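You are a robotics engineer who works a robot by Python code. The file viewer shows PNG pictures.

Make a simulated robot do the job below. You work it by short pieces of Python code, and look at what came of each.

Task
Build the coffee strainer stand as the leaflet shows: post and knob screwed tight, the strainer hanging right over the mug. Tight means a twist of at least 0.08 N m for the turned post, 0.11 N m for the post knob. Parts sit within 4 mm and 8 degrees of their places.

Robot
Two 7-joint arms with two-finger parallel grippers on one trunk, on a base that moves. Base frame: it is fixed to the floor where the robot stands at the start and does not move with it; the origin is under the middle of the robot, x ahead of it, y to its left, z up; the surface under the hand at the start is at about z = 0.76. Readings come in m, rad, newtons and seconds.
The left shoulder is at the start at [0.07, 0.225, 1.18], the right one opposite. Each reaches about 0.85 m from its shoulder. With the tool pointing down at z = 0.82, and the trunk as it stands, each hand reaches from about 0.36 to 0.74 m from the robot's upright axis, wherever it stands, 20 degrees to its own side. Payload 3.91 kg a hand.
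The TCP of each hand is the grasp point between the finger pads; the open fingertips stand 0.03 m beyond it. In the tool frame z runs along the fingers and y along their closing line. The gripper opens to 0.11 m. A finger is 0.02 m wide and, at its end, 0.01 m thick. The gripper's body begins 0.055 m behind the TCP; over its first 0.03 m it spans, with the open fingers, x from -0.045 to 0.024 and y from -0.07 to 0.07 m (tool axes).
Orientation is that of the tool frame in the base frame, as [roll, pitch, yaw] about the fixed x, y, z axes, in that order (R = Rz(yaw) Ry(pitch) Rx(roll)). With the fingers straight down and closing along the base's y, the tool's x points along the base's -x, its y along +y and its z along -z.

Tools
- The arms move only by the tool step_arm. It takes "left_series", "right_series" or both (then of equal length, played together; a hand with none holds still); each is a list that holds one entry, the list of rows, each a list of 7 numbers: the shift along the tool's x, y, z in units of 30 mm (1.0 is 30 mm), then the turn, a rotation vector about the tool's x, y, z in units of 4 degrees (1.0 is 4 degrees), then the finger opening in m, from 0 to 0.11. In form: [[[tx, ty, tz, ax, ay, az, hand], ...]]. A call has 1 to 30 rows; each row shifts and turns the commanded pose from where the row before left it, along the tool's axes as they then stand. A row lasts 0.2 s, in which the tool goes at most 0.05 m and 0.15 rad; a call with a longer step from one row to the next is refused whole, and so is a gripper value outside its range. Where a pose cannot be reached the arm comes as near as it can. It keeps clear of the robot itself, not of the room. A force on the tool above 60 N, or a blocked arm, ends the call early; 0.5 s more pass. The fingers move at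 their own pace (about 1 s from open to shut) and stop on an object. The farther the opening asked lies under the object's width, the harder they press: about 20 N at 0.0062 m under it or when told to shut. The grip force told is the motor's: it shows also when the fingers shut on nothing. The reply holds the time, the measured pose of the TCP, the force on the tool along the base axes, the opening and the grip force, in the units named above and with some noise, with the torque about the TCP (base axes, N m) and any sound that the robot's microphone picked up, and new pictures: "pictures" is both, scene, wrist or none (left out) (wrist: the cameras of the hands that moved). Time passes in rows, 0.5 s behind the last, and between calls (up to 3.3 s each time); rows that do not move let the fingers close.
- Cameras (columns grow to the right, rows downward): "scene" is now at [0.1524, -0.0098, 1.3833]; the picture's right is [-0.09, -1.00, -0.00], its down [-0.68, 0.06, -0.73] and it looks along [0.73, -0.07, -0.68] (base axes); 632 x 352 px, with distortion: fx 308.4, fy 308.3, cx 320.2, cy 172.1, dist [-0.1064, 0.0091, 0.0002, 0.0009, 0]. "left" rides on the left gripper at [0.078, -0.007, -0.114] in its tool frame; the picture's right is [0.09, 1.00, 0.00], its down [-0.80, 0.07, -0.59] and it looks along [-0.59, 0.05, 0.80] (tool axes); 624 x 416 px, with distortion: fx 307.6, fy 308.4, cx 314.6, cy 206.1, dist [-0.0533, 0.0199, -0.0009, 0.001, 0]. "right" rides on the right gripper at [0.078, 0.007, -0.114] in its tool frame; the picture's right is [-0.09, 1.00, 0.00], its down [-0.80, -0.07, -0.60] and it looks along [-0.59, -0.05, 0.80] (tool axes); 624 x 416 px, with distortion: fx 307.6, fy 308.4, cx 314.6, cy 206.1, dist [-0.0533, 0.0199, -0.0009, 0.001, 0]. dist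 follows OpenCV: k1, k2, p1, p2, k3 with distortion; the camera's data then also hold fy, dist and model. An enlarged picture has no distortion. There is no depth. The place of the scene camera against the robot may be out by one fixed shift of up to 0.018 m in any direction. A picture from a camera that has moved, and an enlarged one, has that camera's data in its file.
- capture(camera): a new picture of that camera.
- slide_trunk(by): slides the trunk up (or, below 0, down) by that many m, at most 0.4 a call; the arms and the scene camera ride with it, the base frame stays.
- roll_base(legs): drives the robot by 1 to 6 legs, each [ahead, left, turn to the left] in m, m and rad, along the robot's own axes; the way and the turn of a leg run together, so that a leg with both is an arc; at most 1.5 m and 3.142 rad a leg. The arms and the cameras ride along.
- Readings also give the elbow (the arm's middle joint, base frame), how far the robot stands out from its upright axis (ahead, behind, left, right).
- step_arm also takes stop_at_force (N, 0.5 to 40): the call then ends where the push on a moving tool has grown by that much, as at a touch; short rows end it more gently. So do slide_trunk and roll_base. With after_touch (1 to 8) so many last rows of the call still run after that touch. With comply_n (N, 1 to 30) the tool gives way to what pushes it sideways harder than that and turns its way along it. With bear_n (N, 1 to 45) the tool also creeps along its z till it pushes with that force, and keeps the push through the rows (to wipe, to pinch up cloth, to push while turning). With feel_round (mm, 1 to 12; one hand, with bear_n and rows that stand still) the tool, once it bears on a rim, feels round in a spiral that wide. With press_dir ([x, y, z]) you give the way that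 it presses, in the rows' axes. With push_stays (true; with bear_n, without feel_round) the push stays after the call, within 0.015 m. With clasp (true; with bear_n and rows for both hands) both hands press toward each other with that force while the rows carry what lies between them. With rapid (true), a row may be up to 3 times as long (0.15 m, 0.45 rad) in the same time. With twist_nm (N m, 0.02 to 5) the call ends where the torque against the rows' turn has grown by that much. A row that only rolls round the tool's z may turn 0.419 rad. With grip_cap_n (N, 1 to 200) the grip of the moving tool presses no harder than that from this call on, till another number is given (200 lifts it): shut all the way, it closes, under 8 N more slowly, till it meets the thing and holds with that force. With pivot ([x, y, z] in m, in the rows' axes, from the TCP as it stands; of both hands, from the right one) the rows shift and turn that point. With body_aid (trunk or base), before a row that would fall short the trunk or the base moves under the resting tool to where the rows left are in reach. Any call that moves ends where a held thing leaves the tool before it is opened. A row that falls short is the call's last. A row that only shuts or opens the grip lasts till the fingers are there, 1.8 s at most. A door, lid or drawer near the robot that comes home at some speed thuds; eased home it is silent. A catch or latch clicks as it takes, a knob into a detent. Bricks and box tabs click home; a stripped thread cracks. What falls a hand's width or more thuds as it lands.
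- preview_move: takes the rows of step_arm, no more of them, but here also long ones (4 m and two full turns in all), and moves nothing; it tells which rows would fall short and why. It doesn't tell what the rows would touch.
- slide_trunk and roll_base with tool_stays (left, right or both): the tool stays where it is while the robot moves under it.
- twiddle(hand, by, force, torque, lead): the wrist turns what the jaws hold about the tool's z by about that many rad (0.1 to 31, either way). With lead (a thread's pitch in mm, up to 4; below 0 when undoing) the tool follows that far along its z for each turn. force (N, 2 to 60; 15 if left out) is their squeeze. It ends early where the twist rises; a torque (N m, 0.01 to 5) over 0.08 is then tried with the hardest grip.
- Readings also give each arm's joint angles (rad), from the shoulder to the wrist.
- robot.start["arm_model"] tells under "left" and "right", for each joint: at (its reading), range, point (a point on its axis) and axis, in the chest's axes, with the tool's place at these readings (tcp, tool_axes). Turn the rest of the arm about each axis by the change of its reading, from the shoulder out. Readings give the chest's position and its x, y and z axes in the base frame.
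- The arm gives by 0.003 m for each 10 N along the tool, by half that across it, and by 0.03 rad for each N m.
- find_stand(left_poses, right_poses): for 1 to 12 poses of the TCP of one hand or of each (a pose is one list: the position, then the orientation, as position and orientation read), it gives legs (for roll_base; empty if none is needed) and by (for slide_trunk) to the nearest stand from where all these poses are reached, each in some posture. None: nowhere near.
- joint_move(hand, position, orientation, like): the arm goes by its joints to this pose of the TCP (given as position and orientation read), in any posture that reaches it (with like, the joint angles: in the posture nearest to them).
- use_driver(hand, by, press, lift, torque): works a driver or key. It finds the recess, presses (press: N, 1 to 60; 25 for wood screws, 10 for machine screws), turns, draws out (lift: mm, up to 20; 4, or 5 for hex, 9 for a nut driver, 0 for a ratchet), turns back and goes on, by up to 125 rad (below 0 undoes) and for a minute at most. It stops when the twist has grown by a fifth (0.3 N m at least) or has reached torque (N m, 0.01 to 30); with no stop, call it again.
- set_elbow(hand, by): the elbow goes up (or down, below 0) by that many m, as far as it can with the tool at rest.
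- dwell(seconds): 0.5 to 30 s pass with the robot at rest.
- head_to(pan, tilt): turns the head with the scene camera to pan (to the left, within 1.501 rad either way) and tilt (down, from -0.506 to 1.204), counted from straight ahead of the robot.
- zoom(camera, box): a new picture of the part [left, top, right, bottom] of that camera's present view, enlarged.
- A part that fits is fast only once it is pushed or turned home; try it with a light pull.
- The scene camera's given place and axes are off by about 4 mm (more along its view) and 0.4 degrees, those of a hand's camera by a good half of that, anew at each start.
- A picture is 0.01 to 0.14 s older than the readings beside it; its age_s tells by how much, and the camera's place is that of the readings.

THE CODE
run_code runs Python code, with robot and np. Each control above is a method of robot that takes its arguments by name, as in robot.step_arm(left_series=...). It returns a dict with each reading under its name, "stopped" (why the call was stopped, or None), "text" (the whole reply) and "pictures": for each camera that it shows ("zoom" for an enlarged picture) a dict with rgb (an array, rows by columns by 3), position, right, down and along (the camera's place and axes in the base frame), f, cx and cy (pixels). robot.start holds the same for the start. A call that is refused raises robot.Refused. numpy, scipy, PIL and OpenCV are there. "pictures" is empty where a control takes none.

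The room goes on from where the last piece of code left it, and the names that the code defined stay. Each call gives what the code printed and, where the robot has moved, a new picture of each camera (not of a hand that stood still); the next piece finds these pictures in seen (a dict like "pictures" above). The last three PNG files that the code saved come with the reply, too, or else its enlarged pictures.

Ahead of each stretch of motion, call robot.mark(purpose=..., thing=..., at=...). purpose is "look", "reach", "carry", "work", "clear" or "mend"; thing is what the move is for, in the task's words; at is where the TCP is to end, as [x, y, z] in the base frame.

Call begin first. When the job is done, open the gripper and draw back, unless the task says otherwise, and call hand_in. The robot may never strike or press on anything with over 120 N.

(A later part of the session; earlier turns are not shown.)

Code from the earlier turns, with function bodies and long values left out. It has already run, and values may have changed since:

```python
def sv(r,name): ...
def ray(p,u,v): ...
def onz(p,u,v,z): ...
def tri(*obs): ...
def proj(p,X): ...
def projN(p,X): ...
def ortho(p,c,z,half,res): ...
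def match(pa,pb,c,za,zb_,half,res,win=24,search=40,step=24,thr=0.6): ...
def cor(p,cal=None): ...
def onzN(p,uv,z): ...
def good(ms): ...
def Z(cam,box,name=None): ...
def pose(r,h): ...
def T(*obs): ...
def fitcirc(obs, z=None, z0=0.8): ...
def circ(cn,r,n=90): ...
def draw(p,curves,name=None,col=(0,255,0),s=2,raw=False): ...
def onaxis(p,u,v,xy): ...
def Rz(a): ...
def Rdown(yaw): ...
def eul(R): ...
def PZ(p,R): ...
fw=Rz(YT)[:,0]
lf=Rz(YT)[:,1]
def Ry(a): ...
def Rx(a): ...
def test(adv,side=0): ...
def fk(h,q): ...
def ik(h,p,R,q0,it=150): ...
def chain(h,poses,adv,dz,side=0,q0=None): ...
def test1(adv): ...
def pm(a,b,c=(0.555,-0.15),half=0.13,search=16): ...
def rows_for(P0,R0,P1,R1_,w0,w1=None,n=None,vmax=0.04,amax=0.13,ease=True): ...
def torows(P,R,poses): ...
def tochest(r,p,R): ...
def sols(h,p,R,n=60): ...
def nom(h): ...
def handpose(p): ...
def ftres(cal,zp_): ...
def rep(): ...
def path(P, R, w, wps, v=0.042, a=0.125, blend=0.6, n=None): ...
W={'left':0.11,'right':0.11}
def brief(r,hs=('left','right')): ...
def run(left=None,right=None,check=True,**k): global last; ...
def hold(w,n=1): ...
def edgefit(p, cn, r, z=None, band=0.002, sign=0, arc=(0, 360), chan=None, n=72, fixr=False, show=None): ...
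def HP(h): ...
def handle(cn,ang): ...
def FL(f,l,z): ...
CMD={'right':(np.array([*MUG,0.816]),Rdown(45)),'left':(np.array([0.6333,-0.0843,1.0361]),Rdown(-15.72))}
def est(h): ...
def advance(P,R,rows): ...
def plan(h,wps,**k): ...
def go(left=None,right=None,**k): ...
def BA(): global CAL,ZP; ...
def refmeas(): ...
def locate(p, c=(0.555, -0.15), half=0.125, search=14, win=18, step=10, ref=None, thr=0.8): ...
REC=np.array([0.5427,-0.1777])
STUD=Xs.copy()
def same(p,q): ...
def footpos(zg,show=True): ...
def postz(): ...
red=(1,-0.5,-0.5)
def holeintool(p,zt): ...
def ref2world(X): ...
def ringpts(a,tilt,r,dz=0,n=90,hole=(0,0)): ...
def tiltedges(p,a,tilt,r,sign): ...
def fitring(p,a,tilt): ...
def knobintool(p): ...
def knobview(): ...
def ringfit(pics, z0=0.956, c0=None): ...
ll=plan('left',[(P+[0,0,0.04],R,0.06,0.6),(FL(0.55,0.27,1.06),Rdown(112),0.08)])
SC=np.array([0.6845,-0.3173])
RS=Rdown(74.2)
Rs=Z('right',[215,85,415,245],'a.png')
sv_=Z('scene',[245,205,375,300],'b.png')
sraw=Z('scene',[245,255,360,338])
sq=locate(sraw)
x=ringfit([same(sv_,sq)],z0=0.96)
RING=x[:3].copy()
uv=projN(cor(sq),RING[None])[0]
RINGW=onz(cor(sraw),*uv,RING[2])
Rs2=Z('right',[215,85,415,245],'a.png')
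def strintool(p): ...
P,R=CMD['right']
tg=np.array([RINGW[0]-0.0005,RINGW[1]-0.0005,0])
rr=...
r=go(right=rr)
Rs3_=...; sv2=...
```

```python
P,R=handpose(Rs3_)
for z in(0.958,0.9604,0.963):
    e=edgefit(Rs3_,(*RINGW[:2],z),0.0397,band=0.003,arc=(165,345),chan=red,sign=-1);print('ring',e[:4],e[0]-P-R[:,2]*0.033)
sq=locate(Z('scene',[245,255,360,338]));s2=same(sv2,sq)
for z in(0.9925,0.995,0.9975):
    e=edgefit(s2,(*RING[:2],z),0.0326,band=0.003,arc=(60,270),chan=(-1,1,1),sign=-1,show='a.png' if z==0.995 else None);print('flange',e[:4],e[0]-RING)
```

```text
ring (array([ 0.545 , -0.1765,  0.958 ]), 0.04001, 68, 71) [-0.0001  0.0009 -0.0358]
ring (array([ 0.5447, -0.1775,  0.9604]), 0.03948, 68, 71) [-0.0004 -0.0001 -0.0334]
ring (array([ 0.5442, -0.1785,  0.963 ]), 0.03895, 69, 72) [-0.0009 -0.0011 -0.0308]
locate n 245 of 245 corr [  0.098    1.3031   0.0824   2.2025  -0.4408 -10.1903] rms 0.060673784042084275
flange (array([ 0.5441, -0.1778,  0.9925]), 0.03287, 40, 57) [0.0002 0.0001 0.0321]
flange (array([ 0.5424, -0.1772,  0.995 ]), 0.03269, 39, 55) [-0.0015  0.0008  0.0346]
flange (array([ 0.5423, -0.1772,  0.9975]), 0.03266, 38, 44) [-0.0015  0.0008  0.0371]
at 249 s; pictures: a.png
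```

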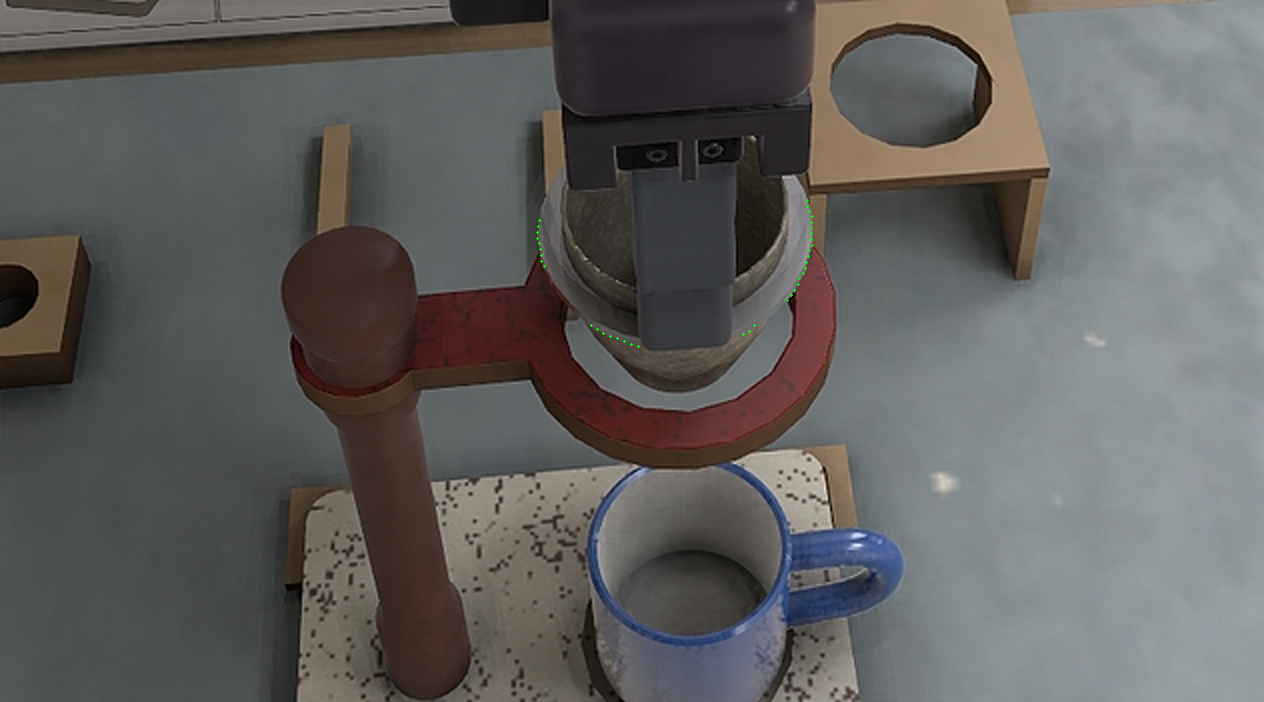

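```python
P,R=CMD['right'];d=-fw*0.0007-lf*0.0003
ps=[(P+d+[0,0,-z],R,0.046) for z in(0.005,0.010,0.015,0.020,0.024,0.027,0.029,0.0305,0.0315,0.0325,0.0335,0.0345,0.0355)]
r=go(right=torows(P,R,ps),stop_at_force=2)
Rs4=Z('right',[215,60,415,245],'a.png');P,R=handpose(Rs4);sv3=Z('scene',[245,195,375,300],'b.png')
for zt in(0.033,0.035,0.037):
    e=edgefit(Rs4,P+R[:,2]*zt,0.0397,band=0.003,arc=(185,325),chan=red,sign=-1);print('ring',e[:4],R.T@(e[0]-P))
strintool(Rs4)
```

```text
t 251.6 stopped: stopped in row 11 (right hand): the force on the tool changed by as much as was asked; the commanded pose now lies on the row's line, as far along as the tool got
right [ 0.5431 -0.1777  0.9953] yaw 74.2 z [-0.0018 -0.0005 -1.    ] F [-0.2, 0.2, -0.5] T [0.0, 0.02, -0.02] w 0.0526 g 11.3 q [ 2.2   0.22 -2.06  1.77 -1.13  0.53  1.51]
  > right joints allow a turn about the tool's z of: [1.571, -4.887]
  > stopped in row 11 (right hand): the force on the tool changed by as much as was asked; the commanded pose now lies on the row's line, as far along as the tool got
  cmd [ 0.5437 -0.1773  0.9951] cam [ 0.5443 -0.1769  0.9949]
ring (array([ 0.5442, -0.1772,  0.9619]), 0.03881, 66, 72) [0.0003 0.     0.033 ]
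ring (array([ 0.5446, -0.1763,  0.9599]), 0.03929, 68, 72) [-0.0007 -0.0001  0.035 ]
ring (array([ 0.545 , -0.1752,  0.9579]), 0.03988, 67, 72) [-0.0018 -0.0002  0.037 ]
rim inner (array([ 0.5442, -0.1781,  0.9734]), 0.02556, 56, 68) [ 0.0011 -0.0002  0.0215]
rim inner (array([ 0.5447, -0.1771,  0.9714]), 0.02591, 57, 68) [ 0.     -0.0004  0.0235]
rim inner (array([ 0.545 , -0.176 ,  0.9694]), 0.02631, 56, 66) [-0.0011 -0.0004  0.0255]
at 252 s; pictures: scene, right, a.png, b.png
```

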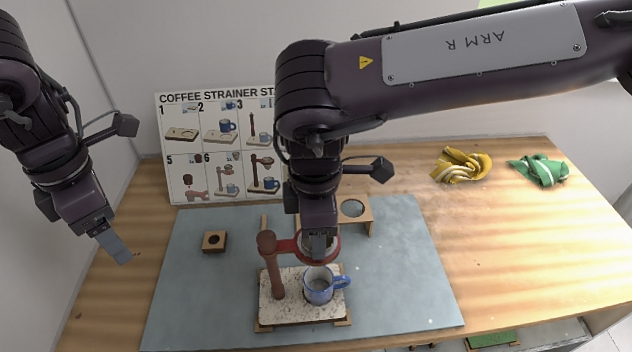

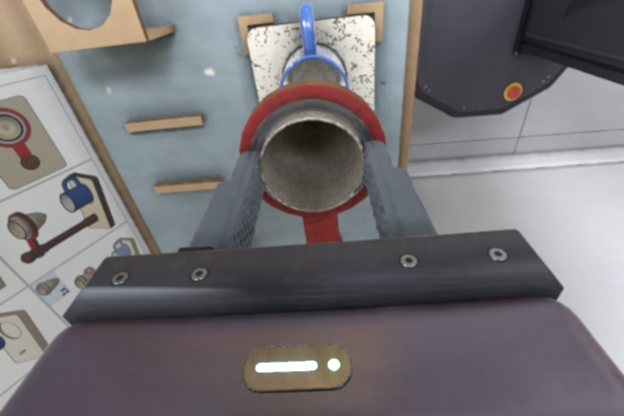

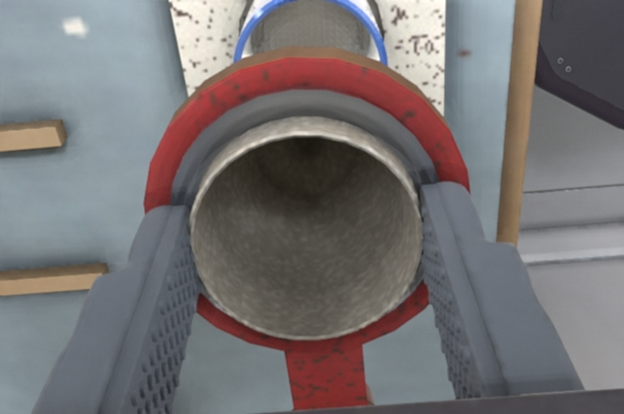

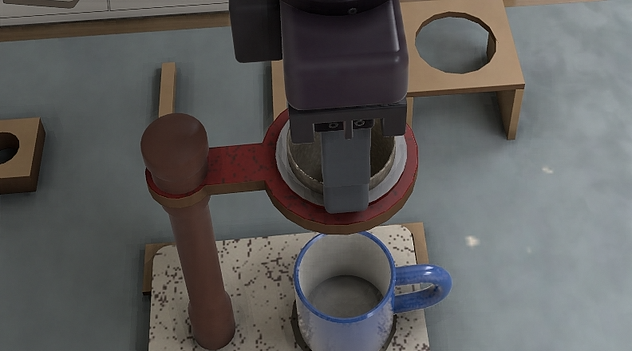

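```python
P,R=CMD['right'];end=FL(0.56,-0.19,1.07)
robot.mark(purpose='clear',thing='strainer',at=[float(v) for v in end])
rr=[[0,0,0,0,0,0,0.062],[0,0,0,0,0,0,0.075]];W['right']=0.075
rr+=plan('right',[(P+[0,0,0.045],R,0.09,0.55),(end,RS,0.11)],v=0.036,blend=0.5)
r=go(right=rr,grip_cap_n=200)
sraw=Z('scene',[245,255,360,338]);sq=locate(sraw);sF=same(Z('scene',[235,205,375,335],'a.png'),sq);RF=Z('right',[220,70,410,245],'b.png')
sT=same(Z('scene',[250,215,350,275],'c.png'),sq);sM=same(Z('scene',[285,255,365,320]),sq)
for z in(0.970,0.972,0.974):
    print('strainer rim',edgefit(sT,(*RING[:2],z),0.0259,band=0.002,chan=(1,1,1),sign=1)[:4])
print('flange',edgefit(sT,(*RING[:2],0.9634),0.0326,band=0.002,chan=(1,-0.5,-0.5),sign=1,arc=(60,290))[:4])
print('ring',edgefit(sT,(*RING[:2],0.9604),0.0396,band=0.002,chan=red,sign=-1)[:4])
mg=edgefit(sM,(*REC,0.840),0.030,band=0.003,chan=(-1,0,1),sign=-1);print('mug',mg[:4])
```

```text
t 255.6 stopped: None
right [ 0.4883 -0.3334  1.0696] yaw 74.3 z [-0.0043 -0.0019 -1.    ] F [0.0, 0.9, 0.7] T [0.0, -0.02, 0.0] w 0.1097 g 0.0 q [ 2.48  0.66 -2.2   1.95 -1.32  0.63  1.14]
  > right joints allow a turn about the tool's z of: [1.745, -4.189]
  cmd [ 0.4877 -0.3344  1.07  ] cam [ 0.4887 -0.3329  1.069 ]
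locate n 249 of 249 corr [  0.0616   1.266    0.0531   2.254   -0.3634 -10.0824] rms 0.05839109778165775
strainer rim (array([ 0.5452, -0.1797,  0.97  ]), 0.02605, 53, 56)
strainer rim (array([ 0.5439, -0.1792,  0.972 ]), 0.02591, 64, 70)
strainer rim (array([ 0.5426, -0.1787,  0.974 ]), 0.0258, 66, 72)
flange (array([ 0.5438, -0.179 ,  0.9634]), 0.0329, 71, 72)
ring (array([ 0.5439, -0.1781,  0.9604]), 0.03971, 62, 68)
mug (array([ 0.5427, -0.179 ,  0.84  ]), 0.02989, 60, 68)
at 256 s; pictures: scene, right, a.png, b.png, c.png
```

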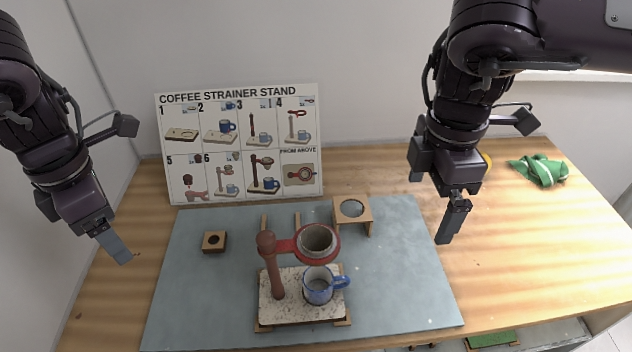

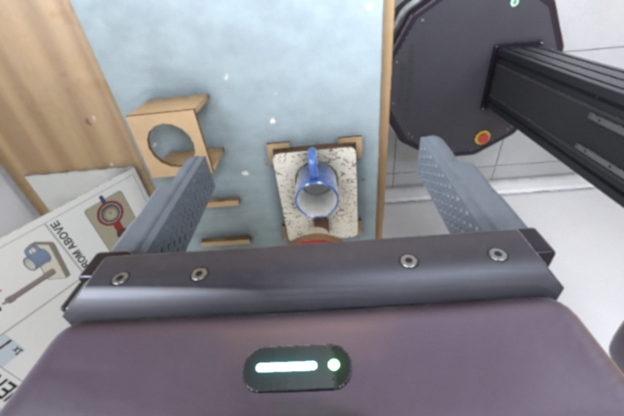

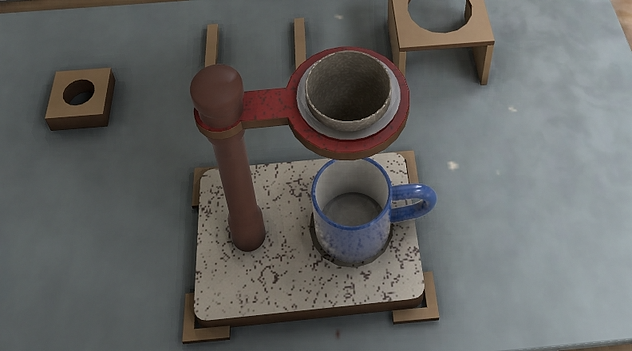

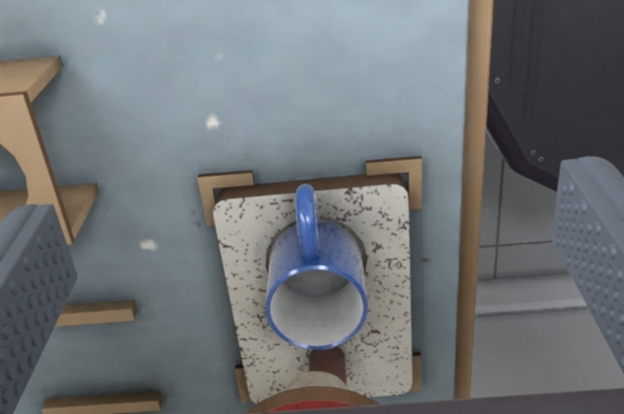

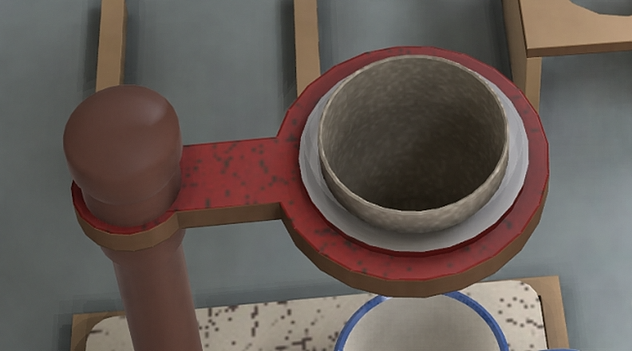

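```python
q=locate(RF)
for uv,z in(((305,195),0.820),((307,225),0.831),((309,258),0.830)):
    X=onz(cor(q),*uv,z);d=X[:2]-mg[0][:2];print('handle dir',np.degrees(np.arctan2(d[1],d[0])),np.hypot(*d))
d=REC-STUD[:2];print('plate axis',np.degrees(np.arctan2(d[1],d[0])))
sP=same(Z('scene',[255,270,305,310],'a.png'),sq)
print(edgefit(sP,(*STUD[:2],ZP),0.013,band=0.003,arc=(95,235),chan=(1,1,1),sign=1,n=40,fixr=True)[:4],STUD)
```

```text
locate n 204 of 205 corr [-2.05   -1.1838  0.9048 -0.0486  0.6413 -9.3121] rms 0.07950809836359514
handle dir -105.86892831301789 0.06308691083463917
handle dir -105.59697213921982 0.050294198634893074
handle dir -103.16978131113407 0.02850892499122416
plate axis -106.13952367447311
(array([ 0.5647, -0.1011,  0.7863]), 0.013, 36, 40) [ 0.5649 -0.1009  0.7971]
at 256 s; pictures: a.png
```

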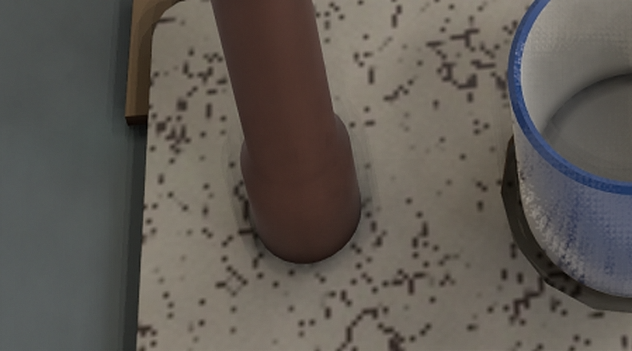

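Request:
hand_in()

```text
Handed in.
```

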